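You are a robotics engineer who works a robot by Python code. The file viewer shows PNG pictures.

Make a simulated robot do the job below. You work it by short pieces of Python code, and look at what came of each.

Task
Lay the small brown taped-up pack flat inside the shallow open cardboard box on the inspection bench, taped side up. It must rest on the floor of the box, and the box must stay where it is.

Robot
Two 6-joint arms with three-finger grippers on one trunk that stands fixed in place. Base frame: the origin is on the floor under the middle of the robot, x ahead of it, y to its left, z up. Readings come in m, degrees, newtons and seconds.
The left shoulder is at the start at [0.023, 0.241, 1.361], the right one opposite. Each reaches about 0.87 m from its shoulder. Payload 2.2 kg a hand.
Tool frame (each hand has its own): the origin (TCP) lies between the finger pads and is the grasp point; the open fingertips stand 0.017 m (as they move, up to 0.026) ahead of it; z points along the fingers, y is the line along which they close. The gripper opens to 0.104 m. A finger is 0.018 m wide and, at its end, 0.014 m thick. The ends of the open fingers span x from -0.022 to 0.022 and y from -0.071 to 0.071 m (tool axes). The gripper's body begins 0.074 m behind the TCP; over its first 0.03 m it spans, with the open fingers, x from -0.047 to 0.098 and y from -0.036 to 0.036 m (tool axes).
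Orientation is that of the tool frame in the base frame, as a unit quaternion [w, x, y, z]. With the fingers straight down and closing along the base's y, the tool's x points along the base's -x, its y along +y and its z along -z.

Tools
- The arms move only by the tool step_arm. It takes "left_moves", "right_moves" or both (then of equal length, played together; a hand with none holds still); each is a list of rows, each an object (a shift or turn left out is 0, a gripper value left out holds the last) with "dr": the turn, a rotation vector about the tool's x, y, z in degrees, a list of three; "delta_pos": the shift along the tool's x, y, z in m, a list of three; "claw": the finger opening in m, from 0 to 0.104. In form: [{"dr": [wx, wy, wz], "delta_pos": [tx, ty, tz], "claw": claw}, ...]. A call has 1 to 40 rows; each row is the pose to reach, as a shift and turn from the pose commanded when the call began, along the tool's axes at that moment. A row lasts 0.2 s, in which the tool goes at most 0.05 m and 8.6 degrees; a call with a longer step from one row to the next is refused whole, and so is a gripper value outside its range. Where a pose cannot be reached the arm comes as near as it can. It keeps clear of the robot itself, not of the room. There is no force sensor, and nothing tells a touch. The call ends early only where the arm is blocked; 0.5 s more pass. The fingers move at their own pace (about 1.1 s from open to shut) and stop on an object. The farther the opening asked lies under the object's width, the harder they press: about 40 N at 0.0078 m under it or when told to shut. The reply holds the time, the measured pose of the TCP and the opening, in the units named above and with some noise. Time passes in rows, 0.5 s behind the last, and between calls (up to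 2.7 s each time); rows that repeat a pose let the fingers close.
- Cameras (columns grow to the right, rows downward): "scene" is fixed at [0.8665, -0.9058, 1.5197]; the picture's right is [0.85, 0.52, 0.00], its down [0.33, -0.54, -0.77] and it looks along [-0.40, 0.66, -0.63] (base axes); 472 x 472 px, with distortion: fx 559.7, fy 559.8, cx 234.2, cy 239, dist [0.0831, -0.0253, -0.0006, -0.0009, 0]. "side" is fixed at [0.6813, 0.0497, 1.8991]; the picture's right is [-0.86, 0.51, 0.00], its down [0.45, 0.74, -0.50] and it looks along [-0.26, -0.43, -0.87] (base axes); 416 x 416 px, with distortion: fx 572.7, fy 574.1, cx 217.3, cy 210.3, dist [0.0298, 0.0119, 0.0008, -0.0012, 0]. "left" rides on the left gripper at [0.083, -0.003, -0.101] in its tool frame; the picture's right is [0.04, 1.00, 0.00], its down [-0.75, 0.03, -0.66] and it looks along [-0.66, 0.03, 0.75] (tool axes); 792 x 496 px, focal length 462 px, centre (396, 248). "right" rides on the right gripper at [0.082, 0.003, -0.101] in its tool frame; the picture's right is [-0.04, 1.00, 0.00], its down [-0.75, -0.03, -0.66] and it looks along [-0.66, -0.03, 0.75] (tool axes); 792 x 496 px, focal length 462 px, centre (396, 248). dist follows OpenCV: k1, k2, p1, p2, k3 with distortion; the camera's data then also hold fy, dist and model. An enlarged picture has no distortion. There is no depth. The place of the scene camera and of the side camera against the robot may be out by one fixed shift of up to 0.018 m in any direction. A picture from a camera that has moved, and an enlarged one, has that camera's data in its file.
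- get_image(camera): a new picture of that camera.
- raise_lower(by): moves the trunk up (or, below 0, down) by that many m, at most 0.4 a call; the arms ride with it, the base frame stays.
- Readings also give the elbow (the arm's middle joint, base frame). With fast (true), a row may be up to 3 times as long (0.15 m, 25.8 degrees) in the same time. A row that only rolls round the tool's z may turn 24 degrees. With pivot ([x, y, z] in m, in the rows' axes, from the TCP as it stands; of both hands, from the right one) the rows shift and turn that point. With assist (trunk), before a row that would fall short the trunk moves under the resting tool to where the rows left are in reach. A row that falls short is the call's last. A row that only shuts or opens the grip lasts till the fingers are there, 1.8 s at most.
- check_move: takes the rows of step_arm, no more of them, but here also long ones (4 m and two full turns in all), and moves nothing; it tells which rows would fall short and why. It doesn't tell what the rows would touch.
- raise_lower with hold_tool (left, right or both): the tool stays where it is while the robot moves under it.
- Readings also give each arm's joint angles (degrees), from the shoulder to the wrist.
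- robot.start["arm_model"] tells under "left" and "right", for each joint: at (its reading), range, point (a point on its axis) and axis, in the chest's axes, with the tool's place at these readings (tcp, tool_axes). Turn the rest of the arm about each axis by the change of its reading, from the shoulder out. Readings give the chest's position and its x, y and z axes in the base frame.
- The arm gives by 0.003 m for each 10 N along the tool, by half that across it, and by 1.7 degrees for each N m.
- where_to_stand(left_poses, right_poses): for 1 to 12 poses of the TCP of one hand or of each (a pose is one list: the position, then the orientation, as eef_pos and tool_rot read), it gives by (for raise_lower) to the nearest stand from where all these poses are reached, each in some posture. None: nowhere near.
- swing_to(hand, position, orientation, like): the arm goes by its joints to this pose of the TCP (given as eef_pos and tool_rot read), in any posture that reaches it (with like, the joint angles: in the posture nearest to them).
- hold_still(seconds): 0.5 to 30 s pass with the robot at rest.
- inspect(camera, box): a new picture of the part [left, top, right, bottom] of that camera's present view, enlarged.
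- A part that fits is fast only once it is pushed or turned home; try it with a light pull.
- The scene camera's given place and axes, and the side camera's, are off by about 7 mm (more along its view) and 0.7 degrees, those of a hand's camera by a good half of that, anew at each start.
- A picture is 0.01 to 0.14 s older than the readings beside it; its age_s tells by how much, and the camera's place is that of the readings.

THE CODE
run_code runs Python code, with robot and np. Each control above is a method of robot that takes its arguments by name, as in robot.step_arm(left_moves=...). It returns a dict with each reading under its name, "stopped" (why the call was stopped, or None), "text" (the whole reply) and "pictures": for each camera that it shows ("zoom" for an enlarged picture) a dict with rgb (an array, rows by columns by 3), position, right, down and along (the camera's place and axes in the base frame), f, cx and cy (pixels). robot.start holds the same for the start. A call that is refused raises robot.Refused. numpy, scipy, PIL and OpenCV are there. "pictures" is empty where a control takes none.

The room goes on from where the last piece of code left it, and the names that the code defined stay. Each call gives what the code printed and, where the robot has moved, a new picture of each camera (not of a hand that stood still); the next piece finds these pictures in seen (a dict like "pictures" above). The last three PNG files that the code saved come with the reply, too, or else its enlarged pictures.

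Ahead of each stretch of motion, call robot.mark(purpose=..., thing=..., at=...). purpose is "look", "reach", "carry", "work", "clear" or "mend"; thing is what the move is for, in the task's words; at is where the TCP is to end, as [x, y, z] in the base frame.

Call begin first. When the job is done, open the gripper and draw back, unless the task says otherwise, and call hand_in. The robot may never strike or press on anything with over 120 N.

Request:
begin()

```text
The code runs in /workdir/runs/start0.
time: 0.0
left_eef_pos: [0.6146, 0.2414, 1.0639]
left_tool_rot: [-0.001, 0.0, 1.0, 0.001]
left_width: 0.1037
left_joint angles: [52.9, 0.0, 0.0, 61.7, 0.0, -114.0, 0.0]
left_elbow: [0.3144, 0.2429, 1.1773]
right_eef_pos: [0.3683, -0.4709, 1.1263]
right_tool_rot: [0.001, 0.0, 1.0, 0.0]
right_width: 0.104
right_joint angles: [-18.1, 111.4, 0.0, 113.2, 102.3, -64.5, 23.9]
right_elbow: [0.0908, -0.5603, 1.4686]
trunk travel left (down, up): [-0.553, 0.189]
chest position: [0.0026, -0.0006, 1.3612]
chest axes: [[0.9999, 0.0, -0.0101], [0.0, 1.0, 0.0001], [0.0101, -0.0001, 0.9999]]
at 0 s; pictures: scene, right, left, side
```

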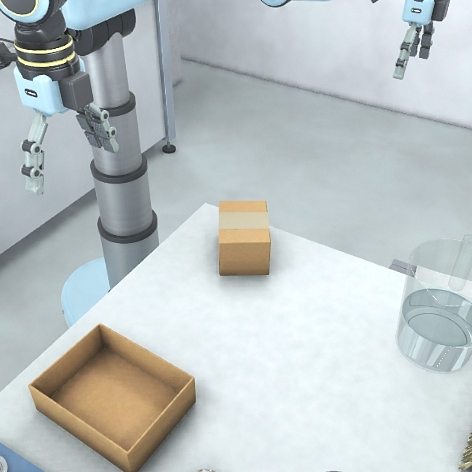

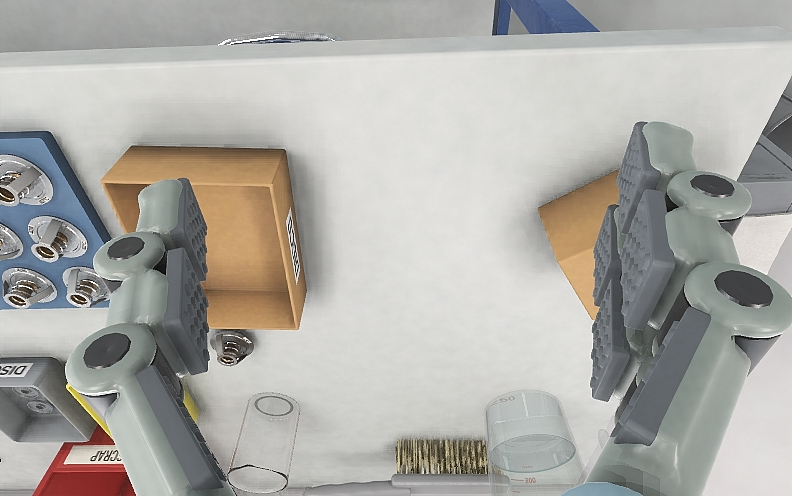

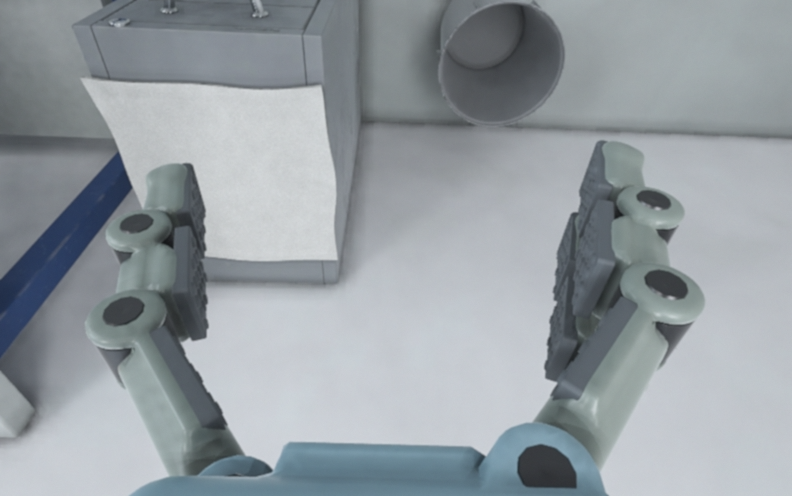

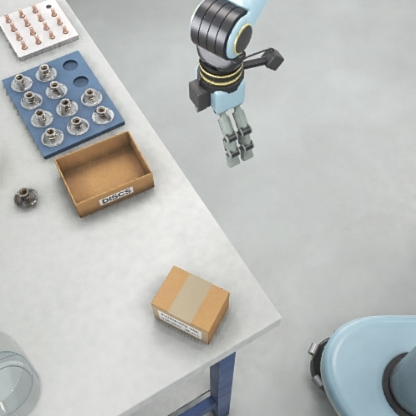

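```python
import json, cv2
from PIL import Image
print(robot.start.keys())
for k,v in robot.start['pictures'].items():
    print(k,{a:(b if a!='rgb' else b.shape) for a,b in v.items()})
print(robot.start['arm_model'])
Z={}
Z['sc_pack']=robot.inspect(camera='scene',box=[195,185,295,285])['pictures']['zoom']
Z['sd_pack']=robot.inspect(camera='side',box=[140,255,240,355])['pictures']['zoom']
Z['r_pack']=robot.inspect(camera='right',box=[500,130,700,330])['pictures']['zoom']
for k in Z: 
    print(k,{a:(b if a!='rgb' else b.shape) for a,b in Z[k].items()})
    Image.fromarray(Z[k]['rgb']).save(k+'.png')
```

```text
dict_keys(['stopped', 'text', 'time', 'left_eef_pos', 'left_tool_rot', 'left_width', 'left_joint angles', 'left_elbow', 'right_eef_pos', 'right_tool_rot', 'right_width', 'right_joint angles', 'right_elbow', 'trunk travel left (down, up)', 'chest position', 'chest axes', 'pictures', 'arm_model'])
scene {'position': array([ 0.8665, -0.9058,  1.5197]), 'right': array([0.8542, 0.52  , 0.    ]), 'down': array([ 0.3299, -0.5419, -0.773 ]), 'along': array([-0.402 ,  0.6603, -0.6344]), 'f': 559.7, 'cx': 234.2, 'cy': 239.0, 'fy': 559.8, 'dist': array([ 0.0831, -0.0253, -0.0006, -0.0009,  0.    ]), 'model': 'radial', 'age_s': 0.03, 'rgb': (472, 472, 3)}
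right {'position': array([ 0.2847, -0.4673,  1.2269]), 'right': array([4.180e-02, 9.991e-01, 5.000e-04]), 'down': array([ 0.7543, -0.0319,  0.6557]), 'along': array([ 0.6552, -0.0271, -0.755 ]), 'f': 462.5, 'cx': 396.0, 'cy': 248.0, 'age_s': 0.033, 'rgb': (496, 792, 3)}
left {'position': array([0.5323, 0.2381, 1.1647]), 'right': array([-4.110e-02,  9.992e-01,  8.000e-04]), 'down': array([0.754 , 0.0305, 0.6561]), 'along': array([ 0.6556,  0.0275, -0.7546]), 'f': 462.5, 'cx': 396.0, 'cy': 248.0, 'age_s': 0.015, 'rgb': (496, 792, 3)}
side {'position': array([0.6813, 0.0497, 1.8991]), 'right': array([-0.8582,  0.5133,  0.    ]), 'down': array([ 0.4452,  0.7444, -0.4976]), 'along': array([-0.2554, -0.4271, -0.8674]), 'f': 572.7, 'cx': 217.3, 'cy': 210.3, 'fy': 574.1, 'dist': array([ 0.0298,  0.0119,  0.0008, -0.0012,  0.    ]), 'model': 'radial', 'age_s': 0.034, 'rgb': (416, 416, 3)}
{'left': {'at': [52.88, -0.01, 0.0, 61.73, -0.01, -114.05, -0.01], 'range': [[-66.0, 170.0], [-23.0, 147.0], [0.0, 0.0], [2.0, 144.0], [-164.0, 164.0], [-115.0, 115.0], [-172.0, 172.0]], 'point': [[0.0195, 0.1704, 0.0002], [0.0195, 0.2414, 0.0002], [0.1016, 0.2414, -0.0619], [0.3115, 0.2413, -0.1826], [0.4164, 0.2413, -0.168], [0.6122, 0.2413, -0.0782], [0.6127, 0.2413, -0.1332]], 'axis': [[0.0, -1.0, 0.0001], [0.6032, 0.0001, 0.7976], [0.0, 0.0, 0.0], [-0.0001, -1.0, 0.0002], [-0.909, 0.0, -0.4167], [0.0, -1.0, 0.0], [-0.0101, 0.0, 0.9999]], 'slides': [False, False, False, False, False, False, False], 'tcp': [0.6143, 0.2413, -0.2903], 'tool_axes': [[-0.9999, 0.0002, -0.0101], [0.0002, 1.0, 0.0], [0.0101, 0.0, -0.9999]]}, 'right': {'at': [-18.1, 111.45, 0.0, 113.16, 102.33, -64.51, 23.93], 'range': [[-66.0, 170.0], [-23.0, 147.0], [0.0, 0.0], [2.0, 144.0], [-164.0, 164.0], [-115.0, 115.0], [-172.0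, 172.0]], 'point': [[0.0195, -0.17, 0.0003], [0.0195, -0.241, 0.0003], [0.0311, -0.3368, 0.0361], [0.0873, -0.5604, 0.1102], [0.1859, -0.5493, 0.0734], [0.3646, -0.4705, -0.0175], [0.3652, -0.4705, -0.0725]], 'axis': [[0.0, -1.0, 0.0001], [-0.9506, 0.0, 0.3103], [0.0, 0.0, 0.0], [0.2888, 0.3658, 0.8847], [0.8294, 0.366, -0.4221], [0.4055, -0.9141, 0.0042], [0.0101, -0.0001, -0.9999]], 'slides': [False, False, False, False, False, False, False], 'tcp': [0.3668, -0.4705, -0.2297], 'tool_axes': [[-0.9999, 0.0001, -0.0101], [0.0001, 1.0, -0.0001], [0.0101, -0.0001, -0.9999]]}}
sc_pack {'position': array([ 0.8665, -0.9058,  1.5197]), 'right': array([0.8542, 0.52  , 0.    ]), 'down': array([ 0.3299, -0.5419, -0.773 ]), 'along': array([-0.402 ,  0.6603, -0.6344]), 'f': 2642.3, 'cx': 185.0, 'cy': 254.6, 'age_s': 0.03, 'rgb': (472, 472, 3)}
sd_pack {'position': array([0.6813, 0.0497, 1.8991]), 'right': array([-0.8582,  0.5133,  0.    ]), 'down': array([ 0.4452,  0.7444, -0.4976]), 'along': array([-0.2554, -0.4271, -0.8674]), 'f': 2385.1, 'cx': 321.4, 'cy': -184.7, 'age_s': 0.034, 'rgb': (416, 416, 3)}
r_pack {'position': array([ 0.2847, -0.4673,  1.2269]), 'right': array([4.180e-02, 9.991e-01, 5.000e-04]), 'down': array([ 0.7543, -0.0319,  0.6557]), 'along': array([ 0.6552, -0.0271, -0.755 ]), 'f': 1146.9, 'cx': -109.9, 'cy': 292.6, 'age_s': 0.033, 'rgb': (496, 792, 3)}
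at 0 s; pictures: sc_pack.png, sd_pack.png, r_pack.png
```

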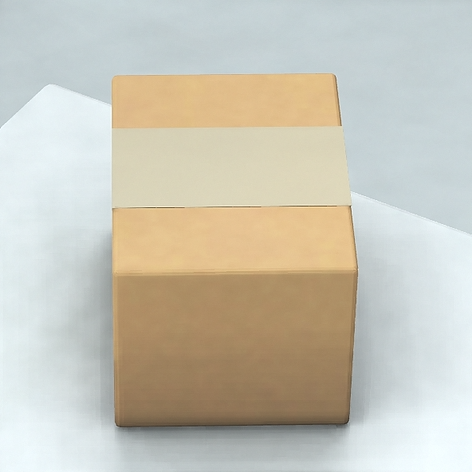

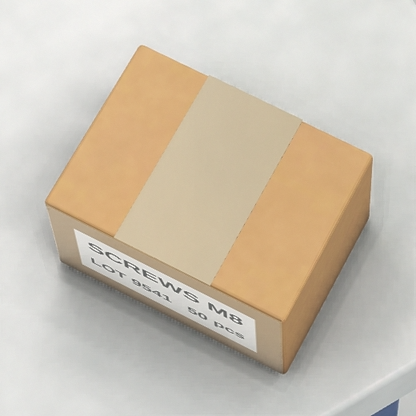

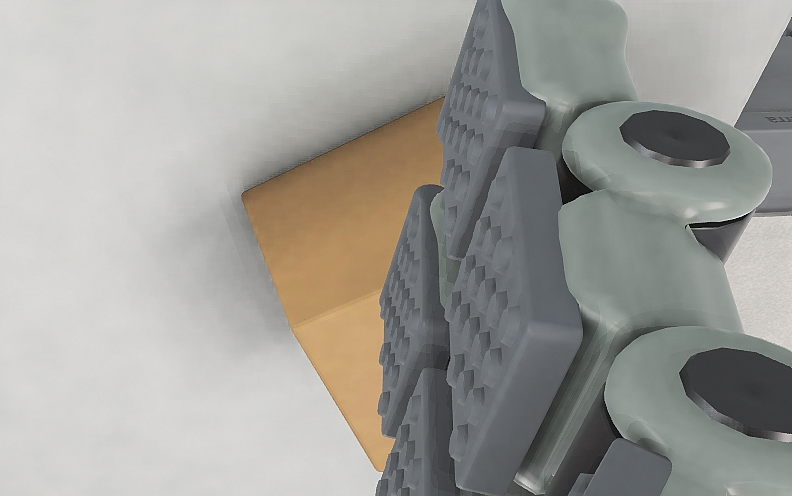

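```python
Z['sc_box']=robot.inspect(camera='scene',box=[20,292,200,472])['pictures']['zoom']
Z['sd_box']=robot.inspect(camera='side',box=[45,115,165,235])['pictures']['zoom']
Z['r_box']=robot.inspect(camera='right',box=[70,130,390,350])['pictures']['zoom']
for k in ['sc_box','sd_box','r_box']: 
    print(k,{a:(b if a!='rgb' else b.shape) for a,b in Z[k].items()})
    im=Image.fromarray(Z[k]['rgb'])
    if k!='r_box': im=im.resize((im.width*2,im.height*2),Image.LANCZOS)
    im.save(k+'.png')
```

```text
sc_box {'position': array([ 0.8665, -0.9058,  1.5197]), 'right': array([0.8542, 0.52  , 0.    ]), 'down': array([ 0.3299, -0.5419, -0.773 ]), 'along': array([-0.402 ,  0.6603, -0.6344]), 'f': 1486.2, 'cx': 561.4, 'cy': -139.0, 'age_s': 0.03, 'rgb': (472, 472, 3)}
sd_box {'position': array([0.6813, 0.0497, 1.8991]), 'right': array([-0.8582,  0.5133,  0.    ]), 'down': array([ 0.4452,  0.7444, -0.4976]), 'along': array([-0.2554, -0.4271, -0.8674]), 'f': 1992.6, 'cx': 597.3, 'cy': 330.3, 'age_s': 0.034, 'rgb': (416, 416, 3)}
r_box {'position': array([ 0.2847, -0.4673,  1.2269]), 'right': array([4.180e-02, 9.991e-01, 5.000e-04]), 'down': array([ 0.7543, -0.0319,  0.6557]), 'along': array([ 0.6552, -0.0271, -0.755 ]), 'f': 1042.6, 'cx': 770.3, 'cy': 266.0, 'age_s': 0.033, 'rgb': (496, 792, 3)}
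at 0 s; pictures: sc_box.png, sd_box.png, r_box.png
```

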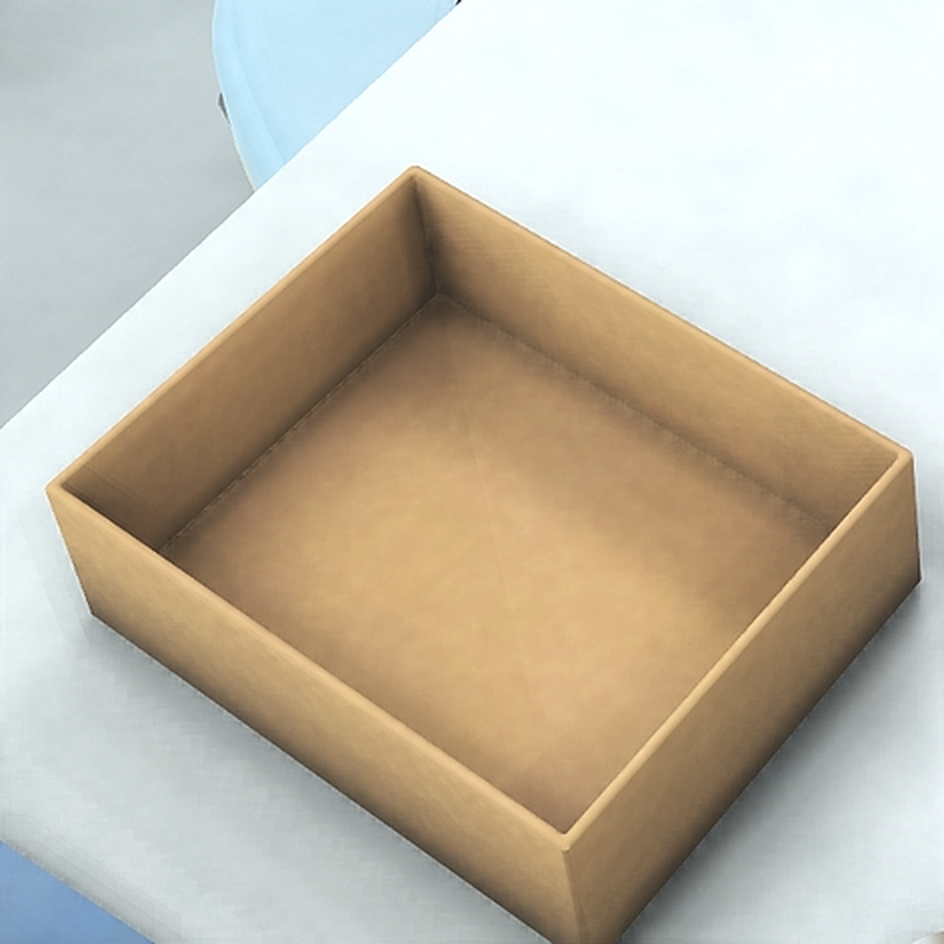

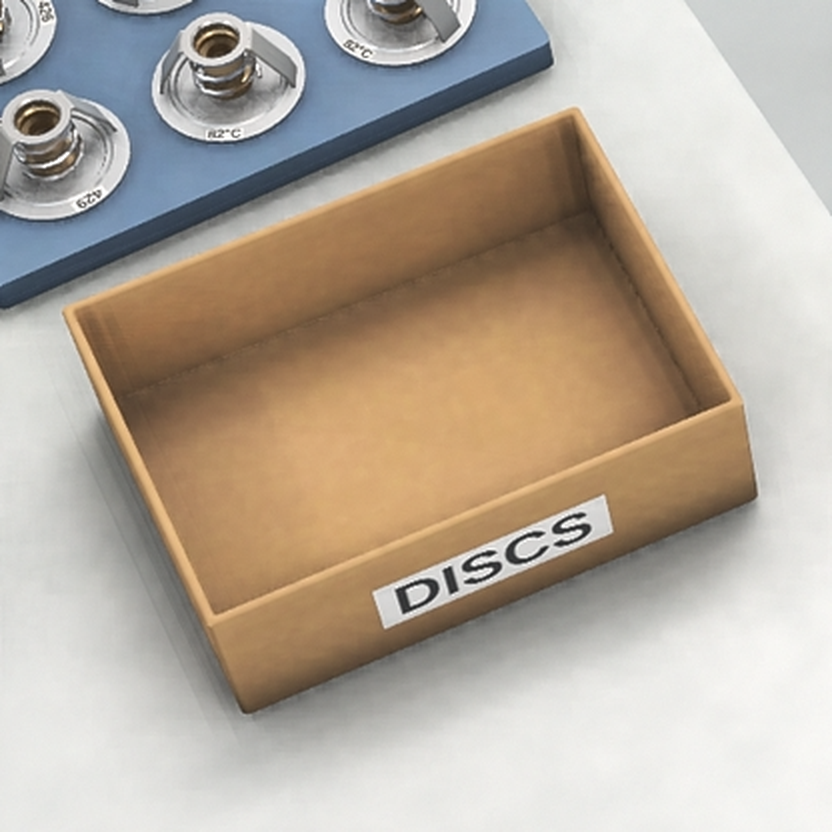

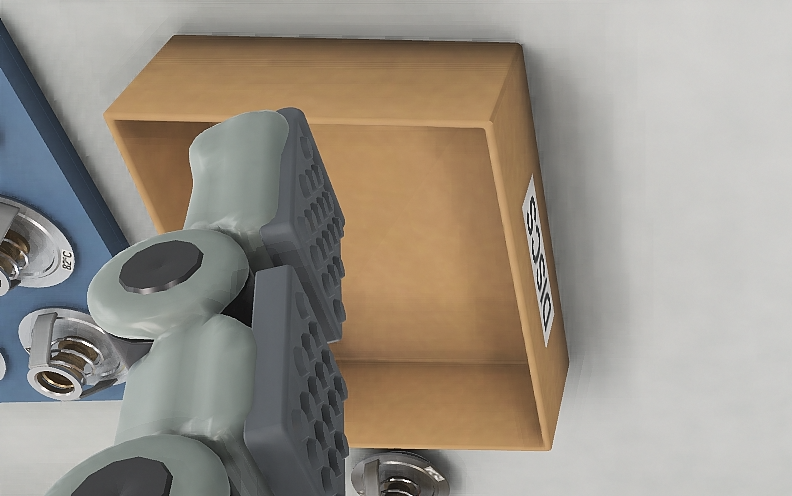

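```python
from scipy.optimize import least_squares
from scipy.spatial.transform import Rotation as Rot
def ray(c,u,v):
    d=c['along']+c['right']*(u-c['cx'])/c['f']+c['down']*(v-c['cy'])/c['f']
    return c['position'],d/np.linalg.norm(d)
def tri(obs):
    A=np.zeros((3,3));b=np.zeros(3);rs=[]
    for k,u,v in obs:
        o,d=ray(Z[k],u,v);M=np.eye(3)-np.outer(d,d);A+=M;b+=M@o;rs.append((o,M))
    p=np.linalg.solve(A,b)
    return p,[round(float(np.linalg.norm(M@(p-o))),4) for o,M in rs]
obs={
'A':[('sc_box',415/2,166/2),('sd_box',743/2,398/2),('r_box',492,124)],
'B':[('sc_box',912/2,452/2),('sd_box',212/2,622/2),('r_box',551,450)],
'C':[('sc_box',567/2,850/2),('sd_box',64/2,311/2)],
'D':[('sc_box',47/2,487/2),('sd_box',579/2,107/2),('r_box',104,115)],
'Ab':[('sd_box',758/2,497/2),('r_box',521,43)],
'Bb':[('sc_box',921/2,580/2),('sd_box',247/2,714/2),('r_box',569,362)],
'Db':[('sc_box',92/2,614/2),('r_box',173,35)],
'P1':[('sc_pack',112,75),('sd_pack',373,155)],
'P2':[('sc_pack',335,73),('sd_pack',282,318)],
'P3':[('sc_pack',358,270),('sd_pack',45,204),('r_pack',377,470)],
'P4':[('sc_pack',112,275),('sd_pack',141,44),('r_pack',293,330)],
'P3b':[('sc_pack',349,425),('sd_pack',62,262)],
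'P4b':[('sc_pack',115,427),('r_pack',243,192)],
}
T={}
for k,o in obs.items():
    T[k],r=tri(o);print(k,T[k].round(4),r)
for a,b in ['AB','BC','CD','DA',('P1','P2'),('P2','P3'),('P3','P4'),('P4','P1')]:
    d=T[b]-T[a];print(a,b,np.linalg.norm(d).round(4),np.degrees(np.arctan2(d[1],d[0])).round(1))
```

```text
A [ 0.4593 -0.5612  0.9544] [0.0106, 0.0103, 0.0004]
B [ 0.6173 -0.5696  0.9552] [0.0113, 0.0122, 0.0014]
C [ 0.6129 -0.6866  0.9563] [0.011, 0.011]
D [ 0.4527 -0.6791  0.9539] [0.0095, 0.0105, 0.0013]
Ab [ 0.4671 -0.5645  0.8884] [0.0009, 0.0009]
Bb [ 0.6177 -0.5693  0.9051] [0.0119, 0.0129, 0.0016]
Db [ 0.4467 -0.6796  0.9088] [0.0035, 0.0035]
P1 [ 0.4598 -0.2627  0.9712] [0.0138, 0.0138]
P2 [ 0.5273 -0.221   0.9724] [0.014, 0.014]
P3 [ 0.5877 -0.3141  0.9741] [0.0145, 0.014, 0.0026]
P4 [ 0.5205 -0.3566  0.9745] [0.0139, 0.0129, 0.0023]
P3b [ 0.5859 -0.3115  0.903 ] [0.0144, 0.0144]
P4b [ 0.5117 -0.363   0.9168] [0.0038, 0.0038]
A B 0.1581 -3.0
B C 0.1171 -92.2
C D 0.1604 177.4
D A 0.1182 86.8
P1 P2 0.0794 31.7
P2 P3 0.1109 -57.1
P3 P4 0.0794 -147.7
P4 P1 0.1119 122.9
at 0 s; pictures: none, as the robot has not moved
```

```python
Z['sc_h']=robot.inspect(camera='scene',box=[0,70,130,200])['pictures']['zoom']
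Z['sd_h']=robot.inspect(camera='side',box=[185,80,285,180])['pictures']['zoom']
Z['sc_lh']=robot.inspect(camera='scene',box=[372,0,472,100])['pictures']['zoom']
for k in ['sc_h','sd_h','sc_lh']: 
    im=Image.fromarray(Z[k]['rgb'])
    im=im.resize((im.width*2,im.height*2),Image.LANCZOS)
    im.save(k+'.png')
def proj(c,p):
    d=np.asarray(p)-c['position'];z=d@c['along']
    return np.array([c['cx']+c['f']*(d@c['right'])/z,c['cy']+c['f']*(d@c['down'])/z])
for k in ['sc_h','sd_h']:
    for dy in (-0.059,0.059):
        print(k,dy,2*proj(Z[k],np.array(robot.start['right_eef_pos'])+[0,dy,-0.017]))
for dy in (-0.059,0.059):
    print(dy,2*proj(Z['sc_lh'],np.array(robot.start['left_eef_pos'])+[0,dy,-0.017]))
```

```text
sc_h -0.059 [363.28469544 931.1533421 ]
sc_h 0.059 [815.33554056 626.70554893]
sd_h -0.059 [132.20267834 244.8936659 ]
sd_h 0.059 [425.11788912 636.1800872 ]
-0.059 [382.14401077 778.25275607]
0.059 [547.86556404 587.41197928]
at 0 s; pictures: sc_h.png, sd_h.png, sc_lh.png
```

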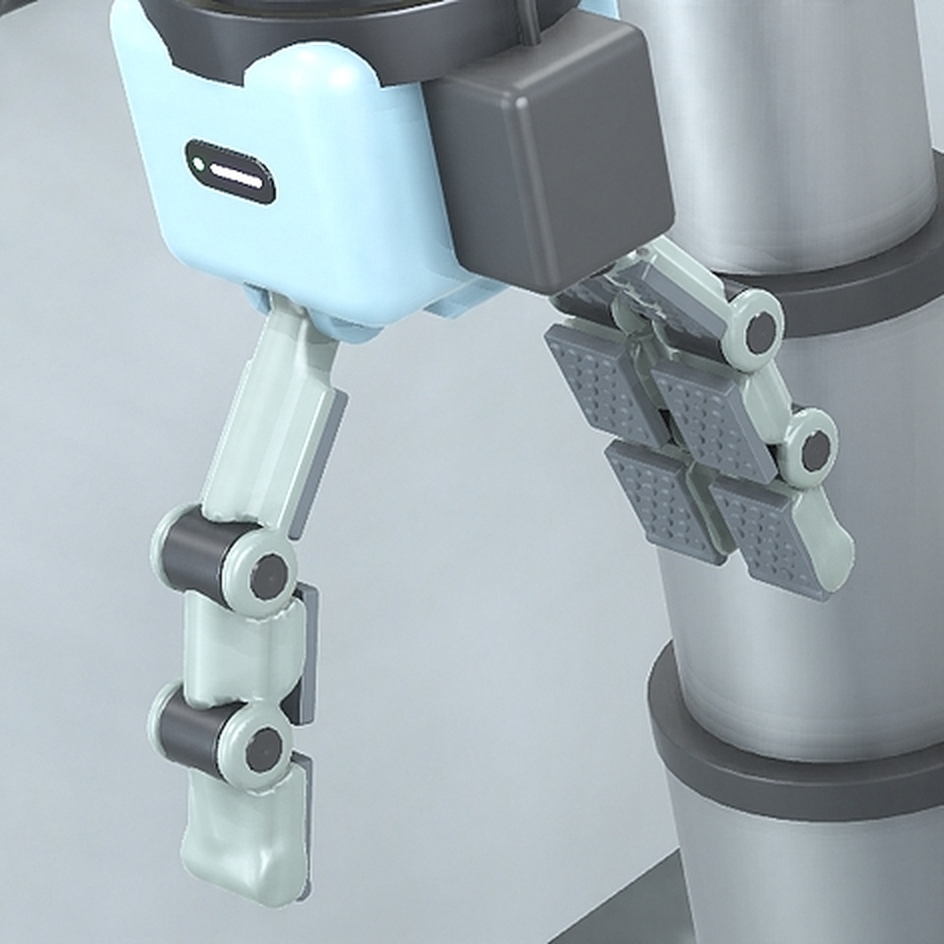

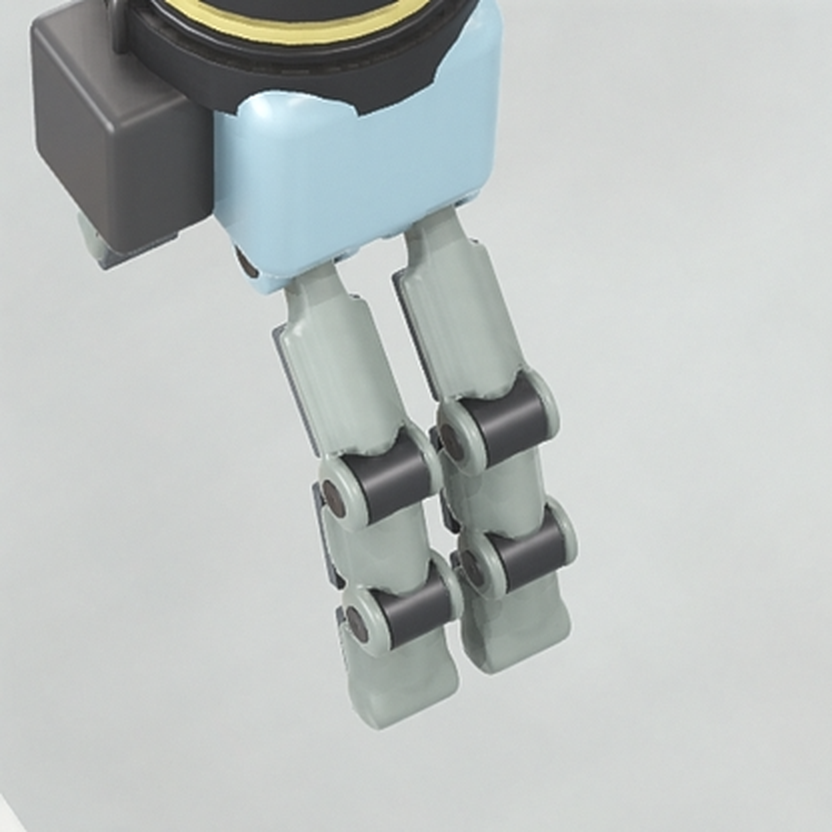

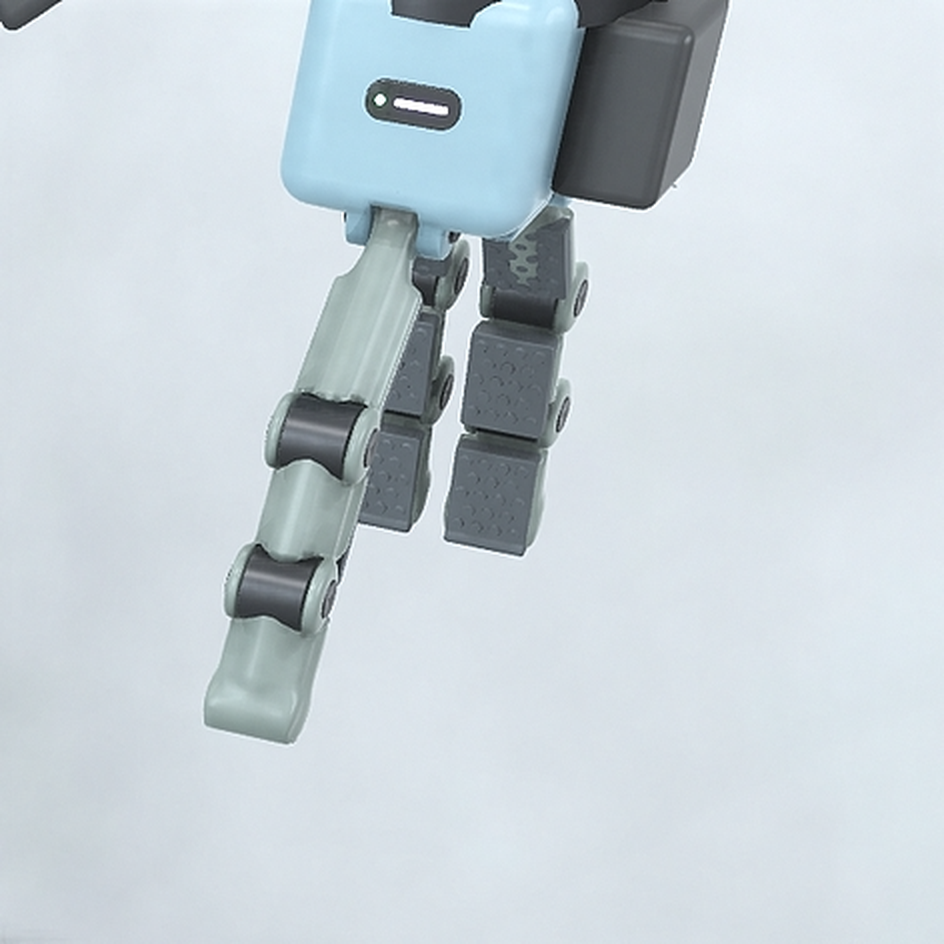

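```python
def q2R(q): return Rot.from_quat([q[1],q[2],q[3],q[0]]).as_matrix()
def camof(k): return {'sc':0,'sd':1,'r':2}[k.split('_')[0]]
def adj(c,x,ci):
    c=dict(c);dp=x[ci*6:ci*6+3];dr=x[ci*6+3:ci*6+6]
    if ci<2:
        R=Rot.from_rotvec(dr).as_matrix();c['position']=c['position']+dp+x[18:21]
    else:
        B=np.array([c['right'],c['down'],c['along']]).T
        R=Rot.from_rotvec(B@dr).as_matrix();c['position']=c['position']+B@dp
    for a in('right','down','along'):c[a]=R@c[a]
    return c
def model(x):
    zt=x[21];P={}
    cx,cy,th,L,W,H=x[22:28];u=np.array([np.cos(th),np.sin(th),0]);v=np.array([-u[1],u[0],0])
    for n,(a,b) in dict(A=(-1,1),B=(1,1),C=(1,-1),D=(-1,-1)).items():
        p=np.array([cx,cy,zt])+a*L/2*u+b*W/2*v;P[n+'b']=p;P[n]=p+[0,0,H]
    cx,cy,th,L,W,H=x[28:34];u=np.array([np.cos(th),np.sin(th),0]);v=np.array([-u[1],u[0],0])
    for n,(a,b) in dict(P1=(-1,-1),P2=(-1,1),P3=(1,1),P4=(1,-1)).items():
        p=np.array([cx,cy,zt])+a*L/2*u+b*W/2*v;P[n+'b']=p;P[n]=p+[0,0,H]
    return P
obs['P2b']=[('sd_pack',284,374)];obs['P1b']=[('sd_pack',369,216)]
s=robot.start
def tp(h,p,s=s): return np.array(s[h+'_eef_pos'])+q2R(s[h+'_tool_rot'])@np.array(p)
anch=[('sc_h',738/2,567/2,tp('right',[0,.052,.017])),('sc_h',228/2,890/2,tp('right',[0,-.068,.016])),
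('sc_lh',427/2,535/2,tp('left',[0,.052,.017])),('sc_lh',249/2,732/2,tp('left',[0,-.068,.016])),
('sd_h',474/2,683/2,tp('right',[0,.068,.016])),('sd_h',142/2,251/2,tp('right',[0,-.052,.017]))]
def res(x):
    P=model(x);r=[]
    for n,o in obs.items():
        for k,u,v in o:
            c=adj(Z[k],x,camof(k));z=(P[n]-c['position'])@c['along']
            r+=list((proj(c,P[n])-[u,v])*z/c['f']/0.0008)
    for k,u,v,p in anch:
        c=adj(Z[k],x,camof(k));z=(p-c['position'])@c['along']
        r+=list((proj(c,p)-[u,v])*z/c['f']/0.002)
    for ci,(sp,sr) in enumerate([(.006,.5),(.006,.5),(.003,.3)]):
        r+=list(x[ci*6:ci*6+3]/sp)+list(x[ci*6+3:ci*6+6]/np.radians(sr))
    r+=list(x[18:21]/.008)
    return np.array(r)
x0=np.r_[np.zeros(21),.9,.535,-.624,-.05,.16,.118,.05,.524,-.29,np.radians(-57.5),.111,.08,.07]
sol=least_squares(res,x0);x=sol.x
sd=np.sqrt(np.diag(np.linalg.inv(sol.jac.T@sol.jac)))
np.set_printoptions(suppress=True,precision=4,linewidth=150)
print(x[:21].reshape(-1,3));print('zt',x[21],sd[21]);print('box',x[22:28],np.degrees(x[24]),sd[22:28]);print('pack',x[28:34],np.degrees(x[30]),sd[28:34]);print(sol.fun.round(1))
```

```text
[[ 0.0048 -0.0011  0.0059]
 [-0.0013 -0.009  -0.0141]
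 [-0.0033 -0.0018 -0.0108]
 [-0.0059  0.0078  0.0001]
 [-0.002  -0.0031  0.0087]
 [-0.0014  0.002  -0.0077]
 [ 0.0028 -0.0051 -0.0086]]
zt 0.8967311088153948 0.002103850672783635
box [ 0.5391 -0.6264 -0.0567  0.1587  0.1185  0.0496] -3.2489480787325293 [0.0015 0.0014 0.0037 0.001  0.0008 0.0007]
pack [ 0.5302 -0.291  -1.0126  0.1084  0.0791  0.0692] -58.017321073531676 [0.0011 0.0017 0.0046 0.0008 0.0006 0.0008]
[-0.7 -0.5 -0.1  1.  -0.3 -0.4  0.3  0.6 -0.2  0.7 -0.1  0.2  0.  -0.3  0.3 -0.9 -0.5  0.2 -0.7 -0.5  0.4  0.1  0.3 -0.3 -0.2  0.2 -0.1 -0.1  0.3
 -0.  -0.1  0.1 -0.1 -0.3  0.9  0.5  0.4  0.4 -0.4 -0.3  0.1  0.4  0.4  1.4  0.1 -0.1  0.5 -0.9  0.8  0.4  0.9 -1.1  0.3  0.  -0.2 -0.9 -0.3 -0.
 -0.4 -0.5  0.6  0.4 -1.3 -0.3  0.3 -0.  -0.1 -0.4 -2.6  1.5  1.3 -0.2 -0.6  0.3  0.4 -0.6 -1.9 -0.5  0.7  2.4  0.8 -0.2  1.  -0.1 -1.  -1.6 -0.5
 -0.3 -1.8 -0.7  0.9  0.  -0.7 -1.   2.9 -0.3  0.4 -1.5  0.3 -0.6 -1.1]
at 0 s; pictures: none, as the robot has not moved
```

```python
def Rdown(yaw): # yaw deg of hand about vertical
    return Rot.from_euler('z',yaw,degrees=True).as_matrix()@np.diag([-1.,1,-1])
def R2q(R):
    q=Rot.from_matrix(R).as_quat();return [float(q[3]),float(q[0]),float(q[1]),float(q[2])]
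def pose(p,yaw): return [float(a) for a in p]+R2q(Rdown(yaw))
poses=[pose([.53,-.291,1.06],-58),pose([.53,-.291,.97],-58),pose([.539,-.626,1.05],-3.2),pose([.539,-.626,.972],-3.2),pose([.535,-.626,1.08],-3.2)]
print(robot.where_to_stand(right_poses=poses)['text'])
for p in poses: print(robot.where_to_stand(right_poses=[p])['text'])
p0=np.array(s['right_eef_pos']);R0=q2R(s['right_tool_rot'])
def row(p,R,p0,R0,claw=None):
    r={'delta_pos':[float(a) for a in R0.T@(np.array(p)-p0)],'dr':[float(a) for a in Rot.from_matrix(R0.T@R).as_rotvec(degrees=True)]}
    if claw is not None:r['claw']=float(claw)
    return r
rows=[row(p[:3],q2R(p[3:]),p0,R0) for p in [poses[0],poses[1],poses[0],poses[2],poses[3]]]
print(robot.check_move(right_moves=rows)['text'])
```

```text
by: None
by: 0.1
by: 0.0
by: None
by: -0.3
by: None
right hand would fall short: row 1, 2, 3, 4, 5 (row 1: joint 2 at its end (1 is at the shoulder); short by 0.147 m and 34.0 degrees; the last pose is in reach with the trunk moved by -0.05 m; with assist the robot looks for a place from which the rows are in reach)
at 0 s; pictures: scene, side
```

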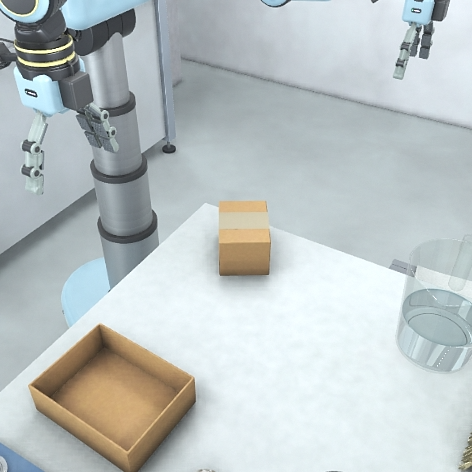

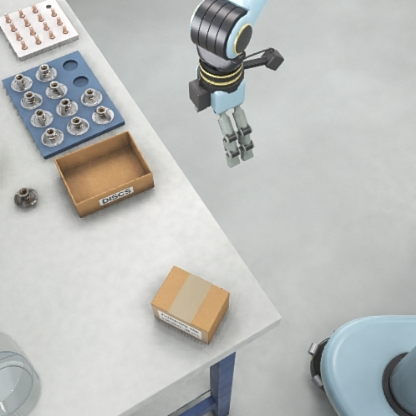

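```python
AM=robot.start['arm_model']['right']
at=np.array(AM['at']);rng=np.array(AM['range']);pts=np.array(AM['point']);axs=np.array(AM['axis'])
CP=np.array(s['chest position']);CA=np.array(s['chest axes']).T
def fk(q,dz=0,full=False):
    R=np.eye(3);t=np.zeros(3);J=[]
    for i in range(7):
        J.append(R@pts[i]+t)
        if i==2: continue
        Ri=Rot.from_rotvec(axs[i]/np.linalg.norm(axs[i])*np.radians(q[i]-at[i])).as_matrix()
        t=t+R@(pts[i]-Ri@pts[i]);R=R@Ri
    p=CP+[0,0,dz]+CA@(R@np.array(AM['tcp'])+t);Rt=CA@R@np.array(AM['tool_axes']).T
    if full: return p,Rt,[CP+[0,0,dz]+CA@j for j in J]
    return p,Rt
print(fk(at),s['right_eef_pos'])
idx=[0,1,3,4,5,6]
def ik(p,R,q0,dz=0,lim=True):
    def f(y):
        q=np.zeros(7);q[idx]=y;a,b=fk(q,dz)
        return np.r_[(a-p),0.2*Rot.from_matrix(b@R.T).as_rotvec()]
    y0=np.array(q0)[idx]
    if lim:
        r=least_squares(f,np.clip(y0,rng[idx,0]+.01,rng[idx,1]-.01),bounds=(rng[idx,0],rng[idx,1]),x_scale=50,max_nfev=60)
    else: r=least_squares(f,y0,x_scale=50,max_nfev=60)
    q=np.zeros(7);q[idx]=r.x;return q,np.linalg.norm(r.fun)
def allik(p,R,dz=0,n=25):
    rs=np.random.RandomState(0);out=[];best=(9,None)
    for i in range(n):
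        q,e=ik(np.array(p),R,rs.uniform(rng[:,0],rng[:,1]),dz)
        if e<best[0]:best=(e,q)
        if e<1e-3 and not any(np.abs(q-o).max()<3 for o in out):out.append(q)
    return out,best
for dz in (0,-.1):
  for p,y in [([.53,-.291,1.04],-58),([.53,-.291,.97],-58),([.539,-.626,1.04],-3.2),([.539,-.626,.972],-3.2)]:
    o,b=allik(p,Rdown(y),dz,14);print(dz,p,y,'best',round(b[0],4),b[1].round(0))
    for q in o:print('    ',q.round(0),fk(q,dz,True)[2][3].round(2))
```

```text
(array([ 0.367 , -0.4711,  1.1278]), array([[-0.9999,  0.0001,  0.    ],
       [ 0.0001,  1.    , -0.    ],
       [ 0.    , -0.    , -0.9999]])) [0.3683, -0.4709, 1.1263]
0 [0.53, -0.291, 1.04] -58 best 0.0317 [  34.    9.    0.   88.   10. -115.   58.]
0 [0.53, -0.291, 0.97] -58 best 0.0 [  32.    7.    0.   81.    6. -113.   57.]
     [  32.    7.    0.   81.    6. -113.   57.] [ 0.23 -0.28  1.09]
0 [0.539, -0.626, 1.04] -3.2 best 0.0 [ 61.  37.   0.  30.  18. -95. -29.]
     [ 61.  37.   0.  30.  18. -95. -29.] [ 0.27 -0.45  1.25]
0 [0.539, -0.626, 0.972] -3.2 best 0.0037 [ 65.  35.   0.  11.  14. -79. -32.]
-0.1 [0.53, -0.291, 1.04] -58 best 0.0796 [  36.   18.    0.   99. -151.  115. -113.]
-0.1 [0.53, -0.291, 0.97] -58 best 0.0474 [  34.   10.    0.   92.   13. -115.   60.]
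-0.1 [0.539, -0.626, 1.04] -3.2 best 0.0 [  67.   39.    0.   38.   15. -108.  -28.]
     [  67.   39.    0.   38.   15. -108.  -28.] [ 0.28 -0.46  1.18]
-0.1 [0.539, -0.626, 0.972] -3.2 best 0.0 [  62.   38.    0.   34.   18. -100.  -28.]
     [  62.   38.    0.   34.   18. -100.  -28.] [ 0.27 -0.45  1.16]
at 0 s; pictures: none, as the robot has not moved
```

```python
XF=x.copy()
def Rl(yaw,lean=0): # lean>0: fingers point away from the camera side
    return Rdown(yaw)@Rot.from_euler('y',-lean,degrees=True).as_matrix()
print(Rl(0,10)[:,2])
qg=np.array([32,7,0,81,6,-113,57.]);qp=np.array([62,38,0,34,18,-100,-28.])
for dz in (.06,.03,0,-.03,-.06):
    for lean in (0,5,10):
        out=[]
        for p,y,q0 in [([.53,-.291,.971],-58,qg),([.53,-.291,1.03],-58,qg),([.536,-.626,1.04],-3.2,qp),([.536,-.626,.974],-3.2,qp)]:
            q,e=ik(np.array(p),Rl(y,lean),q0,dz,lim=False);out.append('J4 %5.1f J6 %6.1f e%.3f'%(q[3],q[5],e))
        print(dz,lean,' | '.join(out))
def onz(c,u,v,z):
    o,d=ray(c,u,v);return o+d*(z-o[2])/d[2]
csc=adj(s['pictures']['scene'],XF,0)
print('jug base',onz(csc,435,342,.897),'bench corner',onz(csc,206,203,.897))
# floor height of box
for k,u,v in [('sc_box',440/2,293/2),('sd_box',594/2,209/2),('r_box',528,364)]:
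    c=adj(Z[k],XF,camof(k));print(k,[onz(c,u,v,XF[21]+h).round(4) for h in (0,.003,.006)])
print({k:v.round(4) for k,v in model(XF).items() if k in 'ABCD'})
for dz,p,lean in [(0,[.53,-.291,1.04],12),(.06,[.53,-.291,1.04],0)]:
    q1,e=ik(np.array(p),Rl(-58,lean),qg,dz);print(dz,q1.round(0),e)
    for t in np.linspace(0,1,9):
        a,b,J=fk(at+(q1-at)*t,dz,True);print('  ',a.round(3),b[:,2].round(2),J[3].round(2))
```

```text
[ 0.1736  0.     -0.9848]
0.06 0 J4  74.3 J6 -103.6 e0.000 | J4  81.2 J6 -112.9 e0.000 | J4  10.5 J6  -80.4 e0.001 | J4  10.5 J6  -71.8 e0.015
0.06 5 J4  77.4 J6 -102.0 e0.000 | J4  84.2 J6 -111.3 e0.000 | J4  33.9 J6  -86.6 e0.000 | J4  10.5 J6  -69.3 e0.005
0.06 10 J4  80.0 J6  -99.9 e0.000 | J4  86.8 J6 -109.3 e0.000 | J4  43.7 J6  -85.2 e0.000 | J4  26.7 J6  -72.7 e0.000
0.03 0 J4  78.1 J6 -108.4 e0.000 | J4  83.9 J6 -117.3 e0.000 | J4  26.1 J6  -90.7 e0.000 | J4  10.5 J6  -75.8 e0.008
0.03 5 J4  81.1 J6 -106.8 e0.000 | J4  86.9 J6 -115.8 e0.000 | J4  39.4 J6  -91.7 e0.000 | J4  22.1 J6  -78.3 e0.000
0.03 10 J4  83.7 J6 -104.8 e0.000 | J4  89.5 J6 -113.8 e0.000 | J4  48.0 J6  -89.6 e0.000 | J4  36.5 J6  -79.2 e0.000
0 0 J4  81.3 J6 -113.0 e0.000 | J4  86.1 J6 -121.6 e0.000 | J4  32.2 J6  -96.2 e0.000 | J4  10.5 J6  -79.6 e0.002
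0 5 J4  84.3 J6 -111.5 e0.000 | J4  89.1 J6 -120.2 e0.000 | J4  43.3 J6  -96.1 e0.000 | J4  32.5 J6  -85.5 e0.000
0 10 J4  86.9 J6 -109.5 e0.000 | J4  91.7 J6 -118.2 e0.000 | J4  51.2 J6  -93.7 e0.000 | J4  42.7 J6  -84.3 e0.000
-0.03 0 J4  84.0 J6 -117.5 e0.000 | J4  87.8 J6 -125.8 e0.000 | J4  35.9 J6 -100.7 e0.000 | J4  24.4 J6  -89.3 e0.000
-0.03 5 J4  87.0 J6 -116.0 e0.000 | J4  90.7 J6 -124.4 e0.000 | J4  45.9 J6 -100.1 e0.000 | J4  38.5 J6  -90.7 e0.000
-0.03 10 J4  89.6 J6 -114.0 e0.000 | J4  93.4 J6 -122.4 e0.000 | J4  53.5 J6  -97.5 e0.000 | J4  47.2 J6  -88.8 e0.000
-0.06 0 J4  86.2 J6 -121.8 e0.000 | J4  89.0 J6 -129.7 e0.000 | J4  38.2 J6 -104.6 e0.000 | J4  31.3 J6  -95.2 e0.000
-0.06 5 J4  89.1 J6 -120.3 e0.000 | J4  91.9 J6 -128.4 e0.000 | J4  47.6 J6 -103.8 e0.000 | J4  42.6 J6  -95.2 e0.000
-0.06 10 J4  91.7 J6 -118.4 e0.000 | J4  94.6 J6 -126.5 e0.000 | J4  55.0 J6 -101.2 e0.000 | J4  50.6 J6  -92.9 e0.000
jug base [ 0.8603 -0.3171  0.897 ] bench corner [ 0.3994 -0.2027  0.897 ]
sc_box [array([ 0.4637, -0.5633,  0.8967]), array([ 0.4657, -0.565 ,  0.8997]), array([ 0.4676, -0.5667,  0.9027])]
sd_box [array([ 0.458 , -0.6811,  0.8967]), array([ 0.4587, -0.6789,  0.8997]), array([ 0.4593, -0.6767,  0.9027])]
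r_box [array([ 0.6223, -0.5902,  0.8967]), array([ 0.6192, -0.589 ,  0.8997]), array([ 0.6161, -0.5879,  0.9027])]
{'A': array([ 0.4632, -0.5628,  0.9464]), 'B': array([ 0.6217, -0.5718,  0.9464]), 'C': array([ 0.615 , -0.6901,  0.9464]), 'D': array([ 0.4565, -0.6811,  0.9464])}
0 [  31.    1.    0.   94.  -11. -115.   52.] 0.01376191707203994
   [ 0.367 -0.471  1.128] [ 0. -0. -1.] [ 0.09 -0.56  1.47]
   [ 0.381 -0.507  1.112] [ 0.11 -0.04 -0.99] [ 0.06 -0.58  1.4 ]
   [ 0.398 -0.53   1.088] [ 0.19 -0.08 -0.98] [ 0.05 -0.58  1.32]
   [ 0.417 -0.537  1.06 ] [ 0.24 -0.13 -0.96] [ 0.05 -0.56  1.25]
   [ 0.44  -0.526  1.033] [ 0.27 -0.17 -0.95] [ 0.07 -0.53  1.18]
   [ 0.467 -0.494  1.011] [ 0.27 -0.19 -0.94] [ 0.11 -0.47  1.12]
   [ 0.494 -0.442  1.001] [ 0.24 -0.2  -0.95] [ 0.15 -0.41  1.09]
   [ 0.519 -0.373  1.007] [ 0.21 -0.2  -0.96] [ 0.19 -0.33  1.07]
   [ 0.535 -0.291  1.033] [ 0.16 -0.19 -0.97] [ 0.22 -0.25  1.08]
0.06 [  33.    7.    0.   82.    6. -114.   57.] 8.887690293778483e-12
   [ 0.367 -0.471  1.188] [ 0. -0. -1.] [ 0.09 -0.56  1.53]
   [ 0.383 -0.511  1.176] [ 0.1  -0.02 -0.99] [ 0.06 -0.58  1.46]
   [ 0.397 -0.54   1.153] [ 0.17 -0.05 -0.98] [ 0.05 -0.58  1.39]
   [ 0.413 -0.552  1.122] [ 0.2  -0.07 -0.98] [ 0.05 -0.57  1.32]
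   [ 0.431 -0.542  1.086] [ 0.2  -0.08 -0.98] [ 0.07 -0.54  1.25]
   [ 0.455 -0.51   1.054] [ 0.18 -0.07 -0.98] [ 0.11 -0.49  1.2 ]
   [ 0.481 -0.455  1.031] [ 0.13 -0.04 -0.99] [ 0.15 -0.43  1.16]
   [ 0.508 -0.38   1.025] [ 0.07 -0.02 -1.  ] [ 0.19 -0.36  1.14]
   [ 0.53  -0.291  1.04 ] [ 0.  0. -1.] [ 0.23 -0.28  1.15]
at 0 s; pictures: none, as the robot has not moved
```

```python
pre=[0.530,-0.291,1.04]
q1,e=ik(np.array(pre),Rl(-58),qg,.08);print(q1,e)
robot.mark(purpose='reach',thing='small brown taped-up pack',at=pre)
r=robot.raise_lower(by=0.08);print(r['text'])
r=robot.swing_to(hand='right',position=pre,orientation=R2q(Rl(-58)),like=[float(a) for a in q1]);print(r['text'])
```

```text
[  31.6324    6.641     0.       80.2116    6.1066 -111.3487   56.7932] 1.218270832558444e-13
time: 1.7
left_eef_pos: [0.6153, 0.2404, 1.1421]
left_tool_rot: [-0.002, 0.0, 1.0, 0.001]
left_width: 0.1037
left_joint angles: [52.8, 0.0, 0.0, 61.0, 0.0, -113.7, 0.0]
left_elbow: [0.312, 0.2422, 1.2566]
right_eef_pos: [0.3679, -0.4701, 1.2064]
right_tool_rot: [0.0, 0.0, 1.0, 0.0]
right_width: 0.104
right_joint angles: [-19.3, 112.7, 0.0, 112.9, 103.3, -63.4, 23.7]
right_elbow: [0.0977, -0.5587, 1.5527]
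trunk travel left (down, up): [-0.633, 0.109]
chest position: [0.0017, -0.0004, 1.4394]
chest axes: [[1.0, 0.0, -0.0031], [0.0, 1.0, 0.0003], [0.0031, -0.0003, 1.0]]
time: 5.5
left_eef_pos: [0.6146, 0.2411, 1.1434]
left_tool_rot: [-0.001, 0.0, 1.0, 0.001]
left_width: 0.1037
left_joint angles: [52.7, 0.0, 0.0, 60.9, 0.0, -113.4, 0.0]
left_elbow: [0.3124, 0.2402, 1.2572]
right_eef_pos: [0.5292, -0.2915, 1.0388]
right_tool_rot: [0.001, 0.484, 0.875, 0.0]
right_width: 0.104
right_joint angles: [31.3, 6.6, 0.0, 79.7, 6.1, -110.8, 56.7]
right_elbow: [0.222, -0.2798, 1.1639]
trunk travel left (down, up): [-0.633, 0.109]
chest position: [0.0011, -0.0003, 1.4433]
chest axes: [[1.0, 0.0, -0.0029], [0.0, 1.0, 0.0001], [0.0029, -0.0001, 1.0]]
at 6 s; pictures: scene, right, left, side
```

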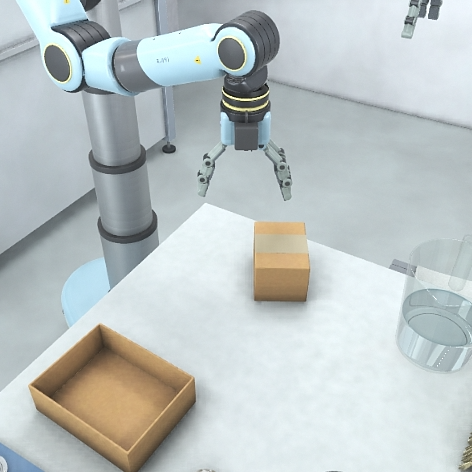

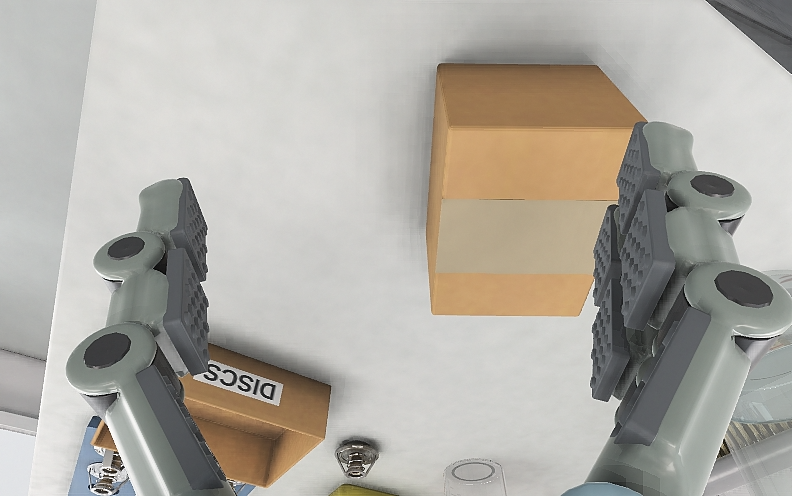

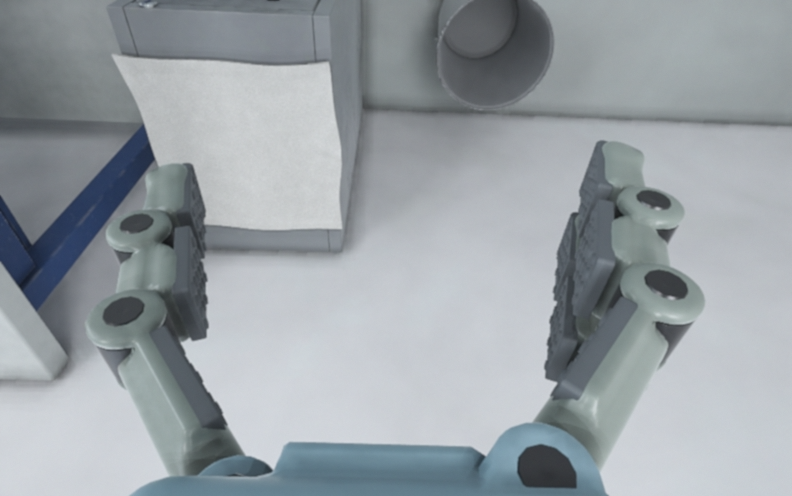

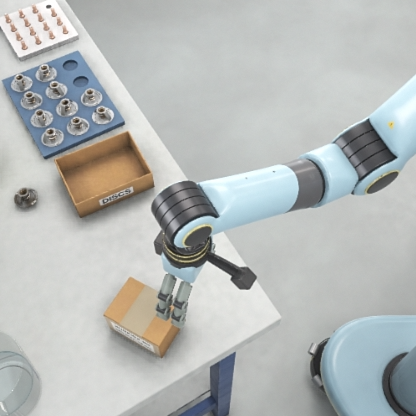

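```python
S1=r
Z['sc_p2']=robot.inspect(camera='scene',box=[232,210,332,310])['pictures']['zoom']
Z['sd_p2']=robot.inspect(camera='side',box=[95,268,195,368])['pictures']['zoom']
Z['r_p2']=robot.inspect(camera='right',box=[400,45,680,335])['pictures']['zoom']
for k in ['sc_p2','sd_p2','r_p2']: 
    im=Image.fromarray(Z[k]['rgb'])
    im=im.resize((im.width*2,im.height*2),Image.LANCZOS)
    im.save(k+'.png');print(k,im.size)
```

```text
sc_p2 (944, 944)
sd_p2 (832, 832)
r_p2 (1584, 992)
at 6 s; pictures: sc_p2.png, sd_p2.png, r_p2.png
```

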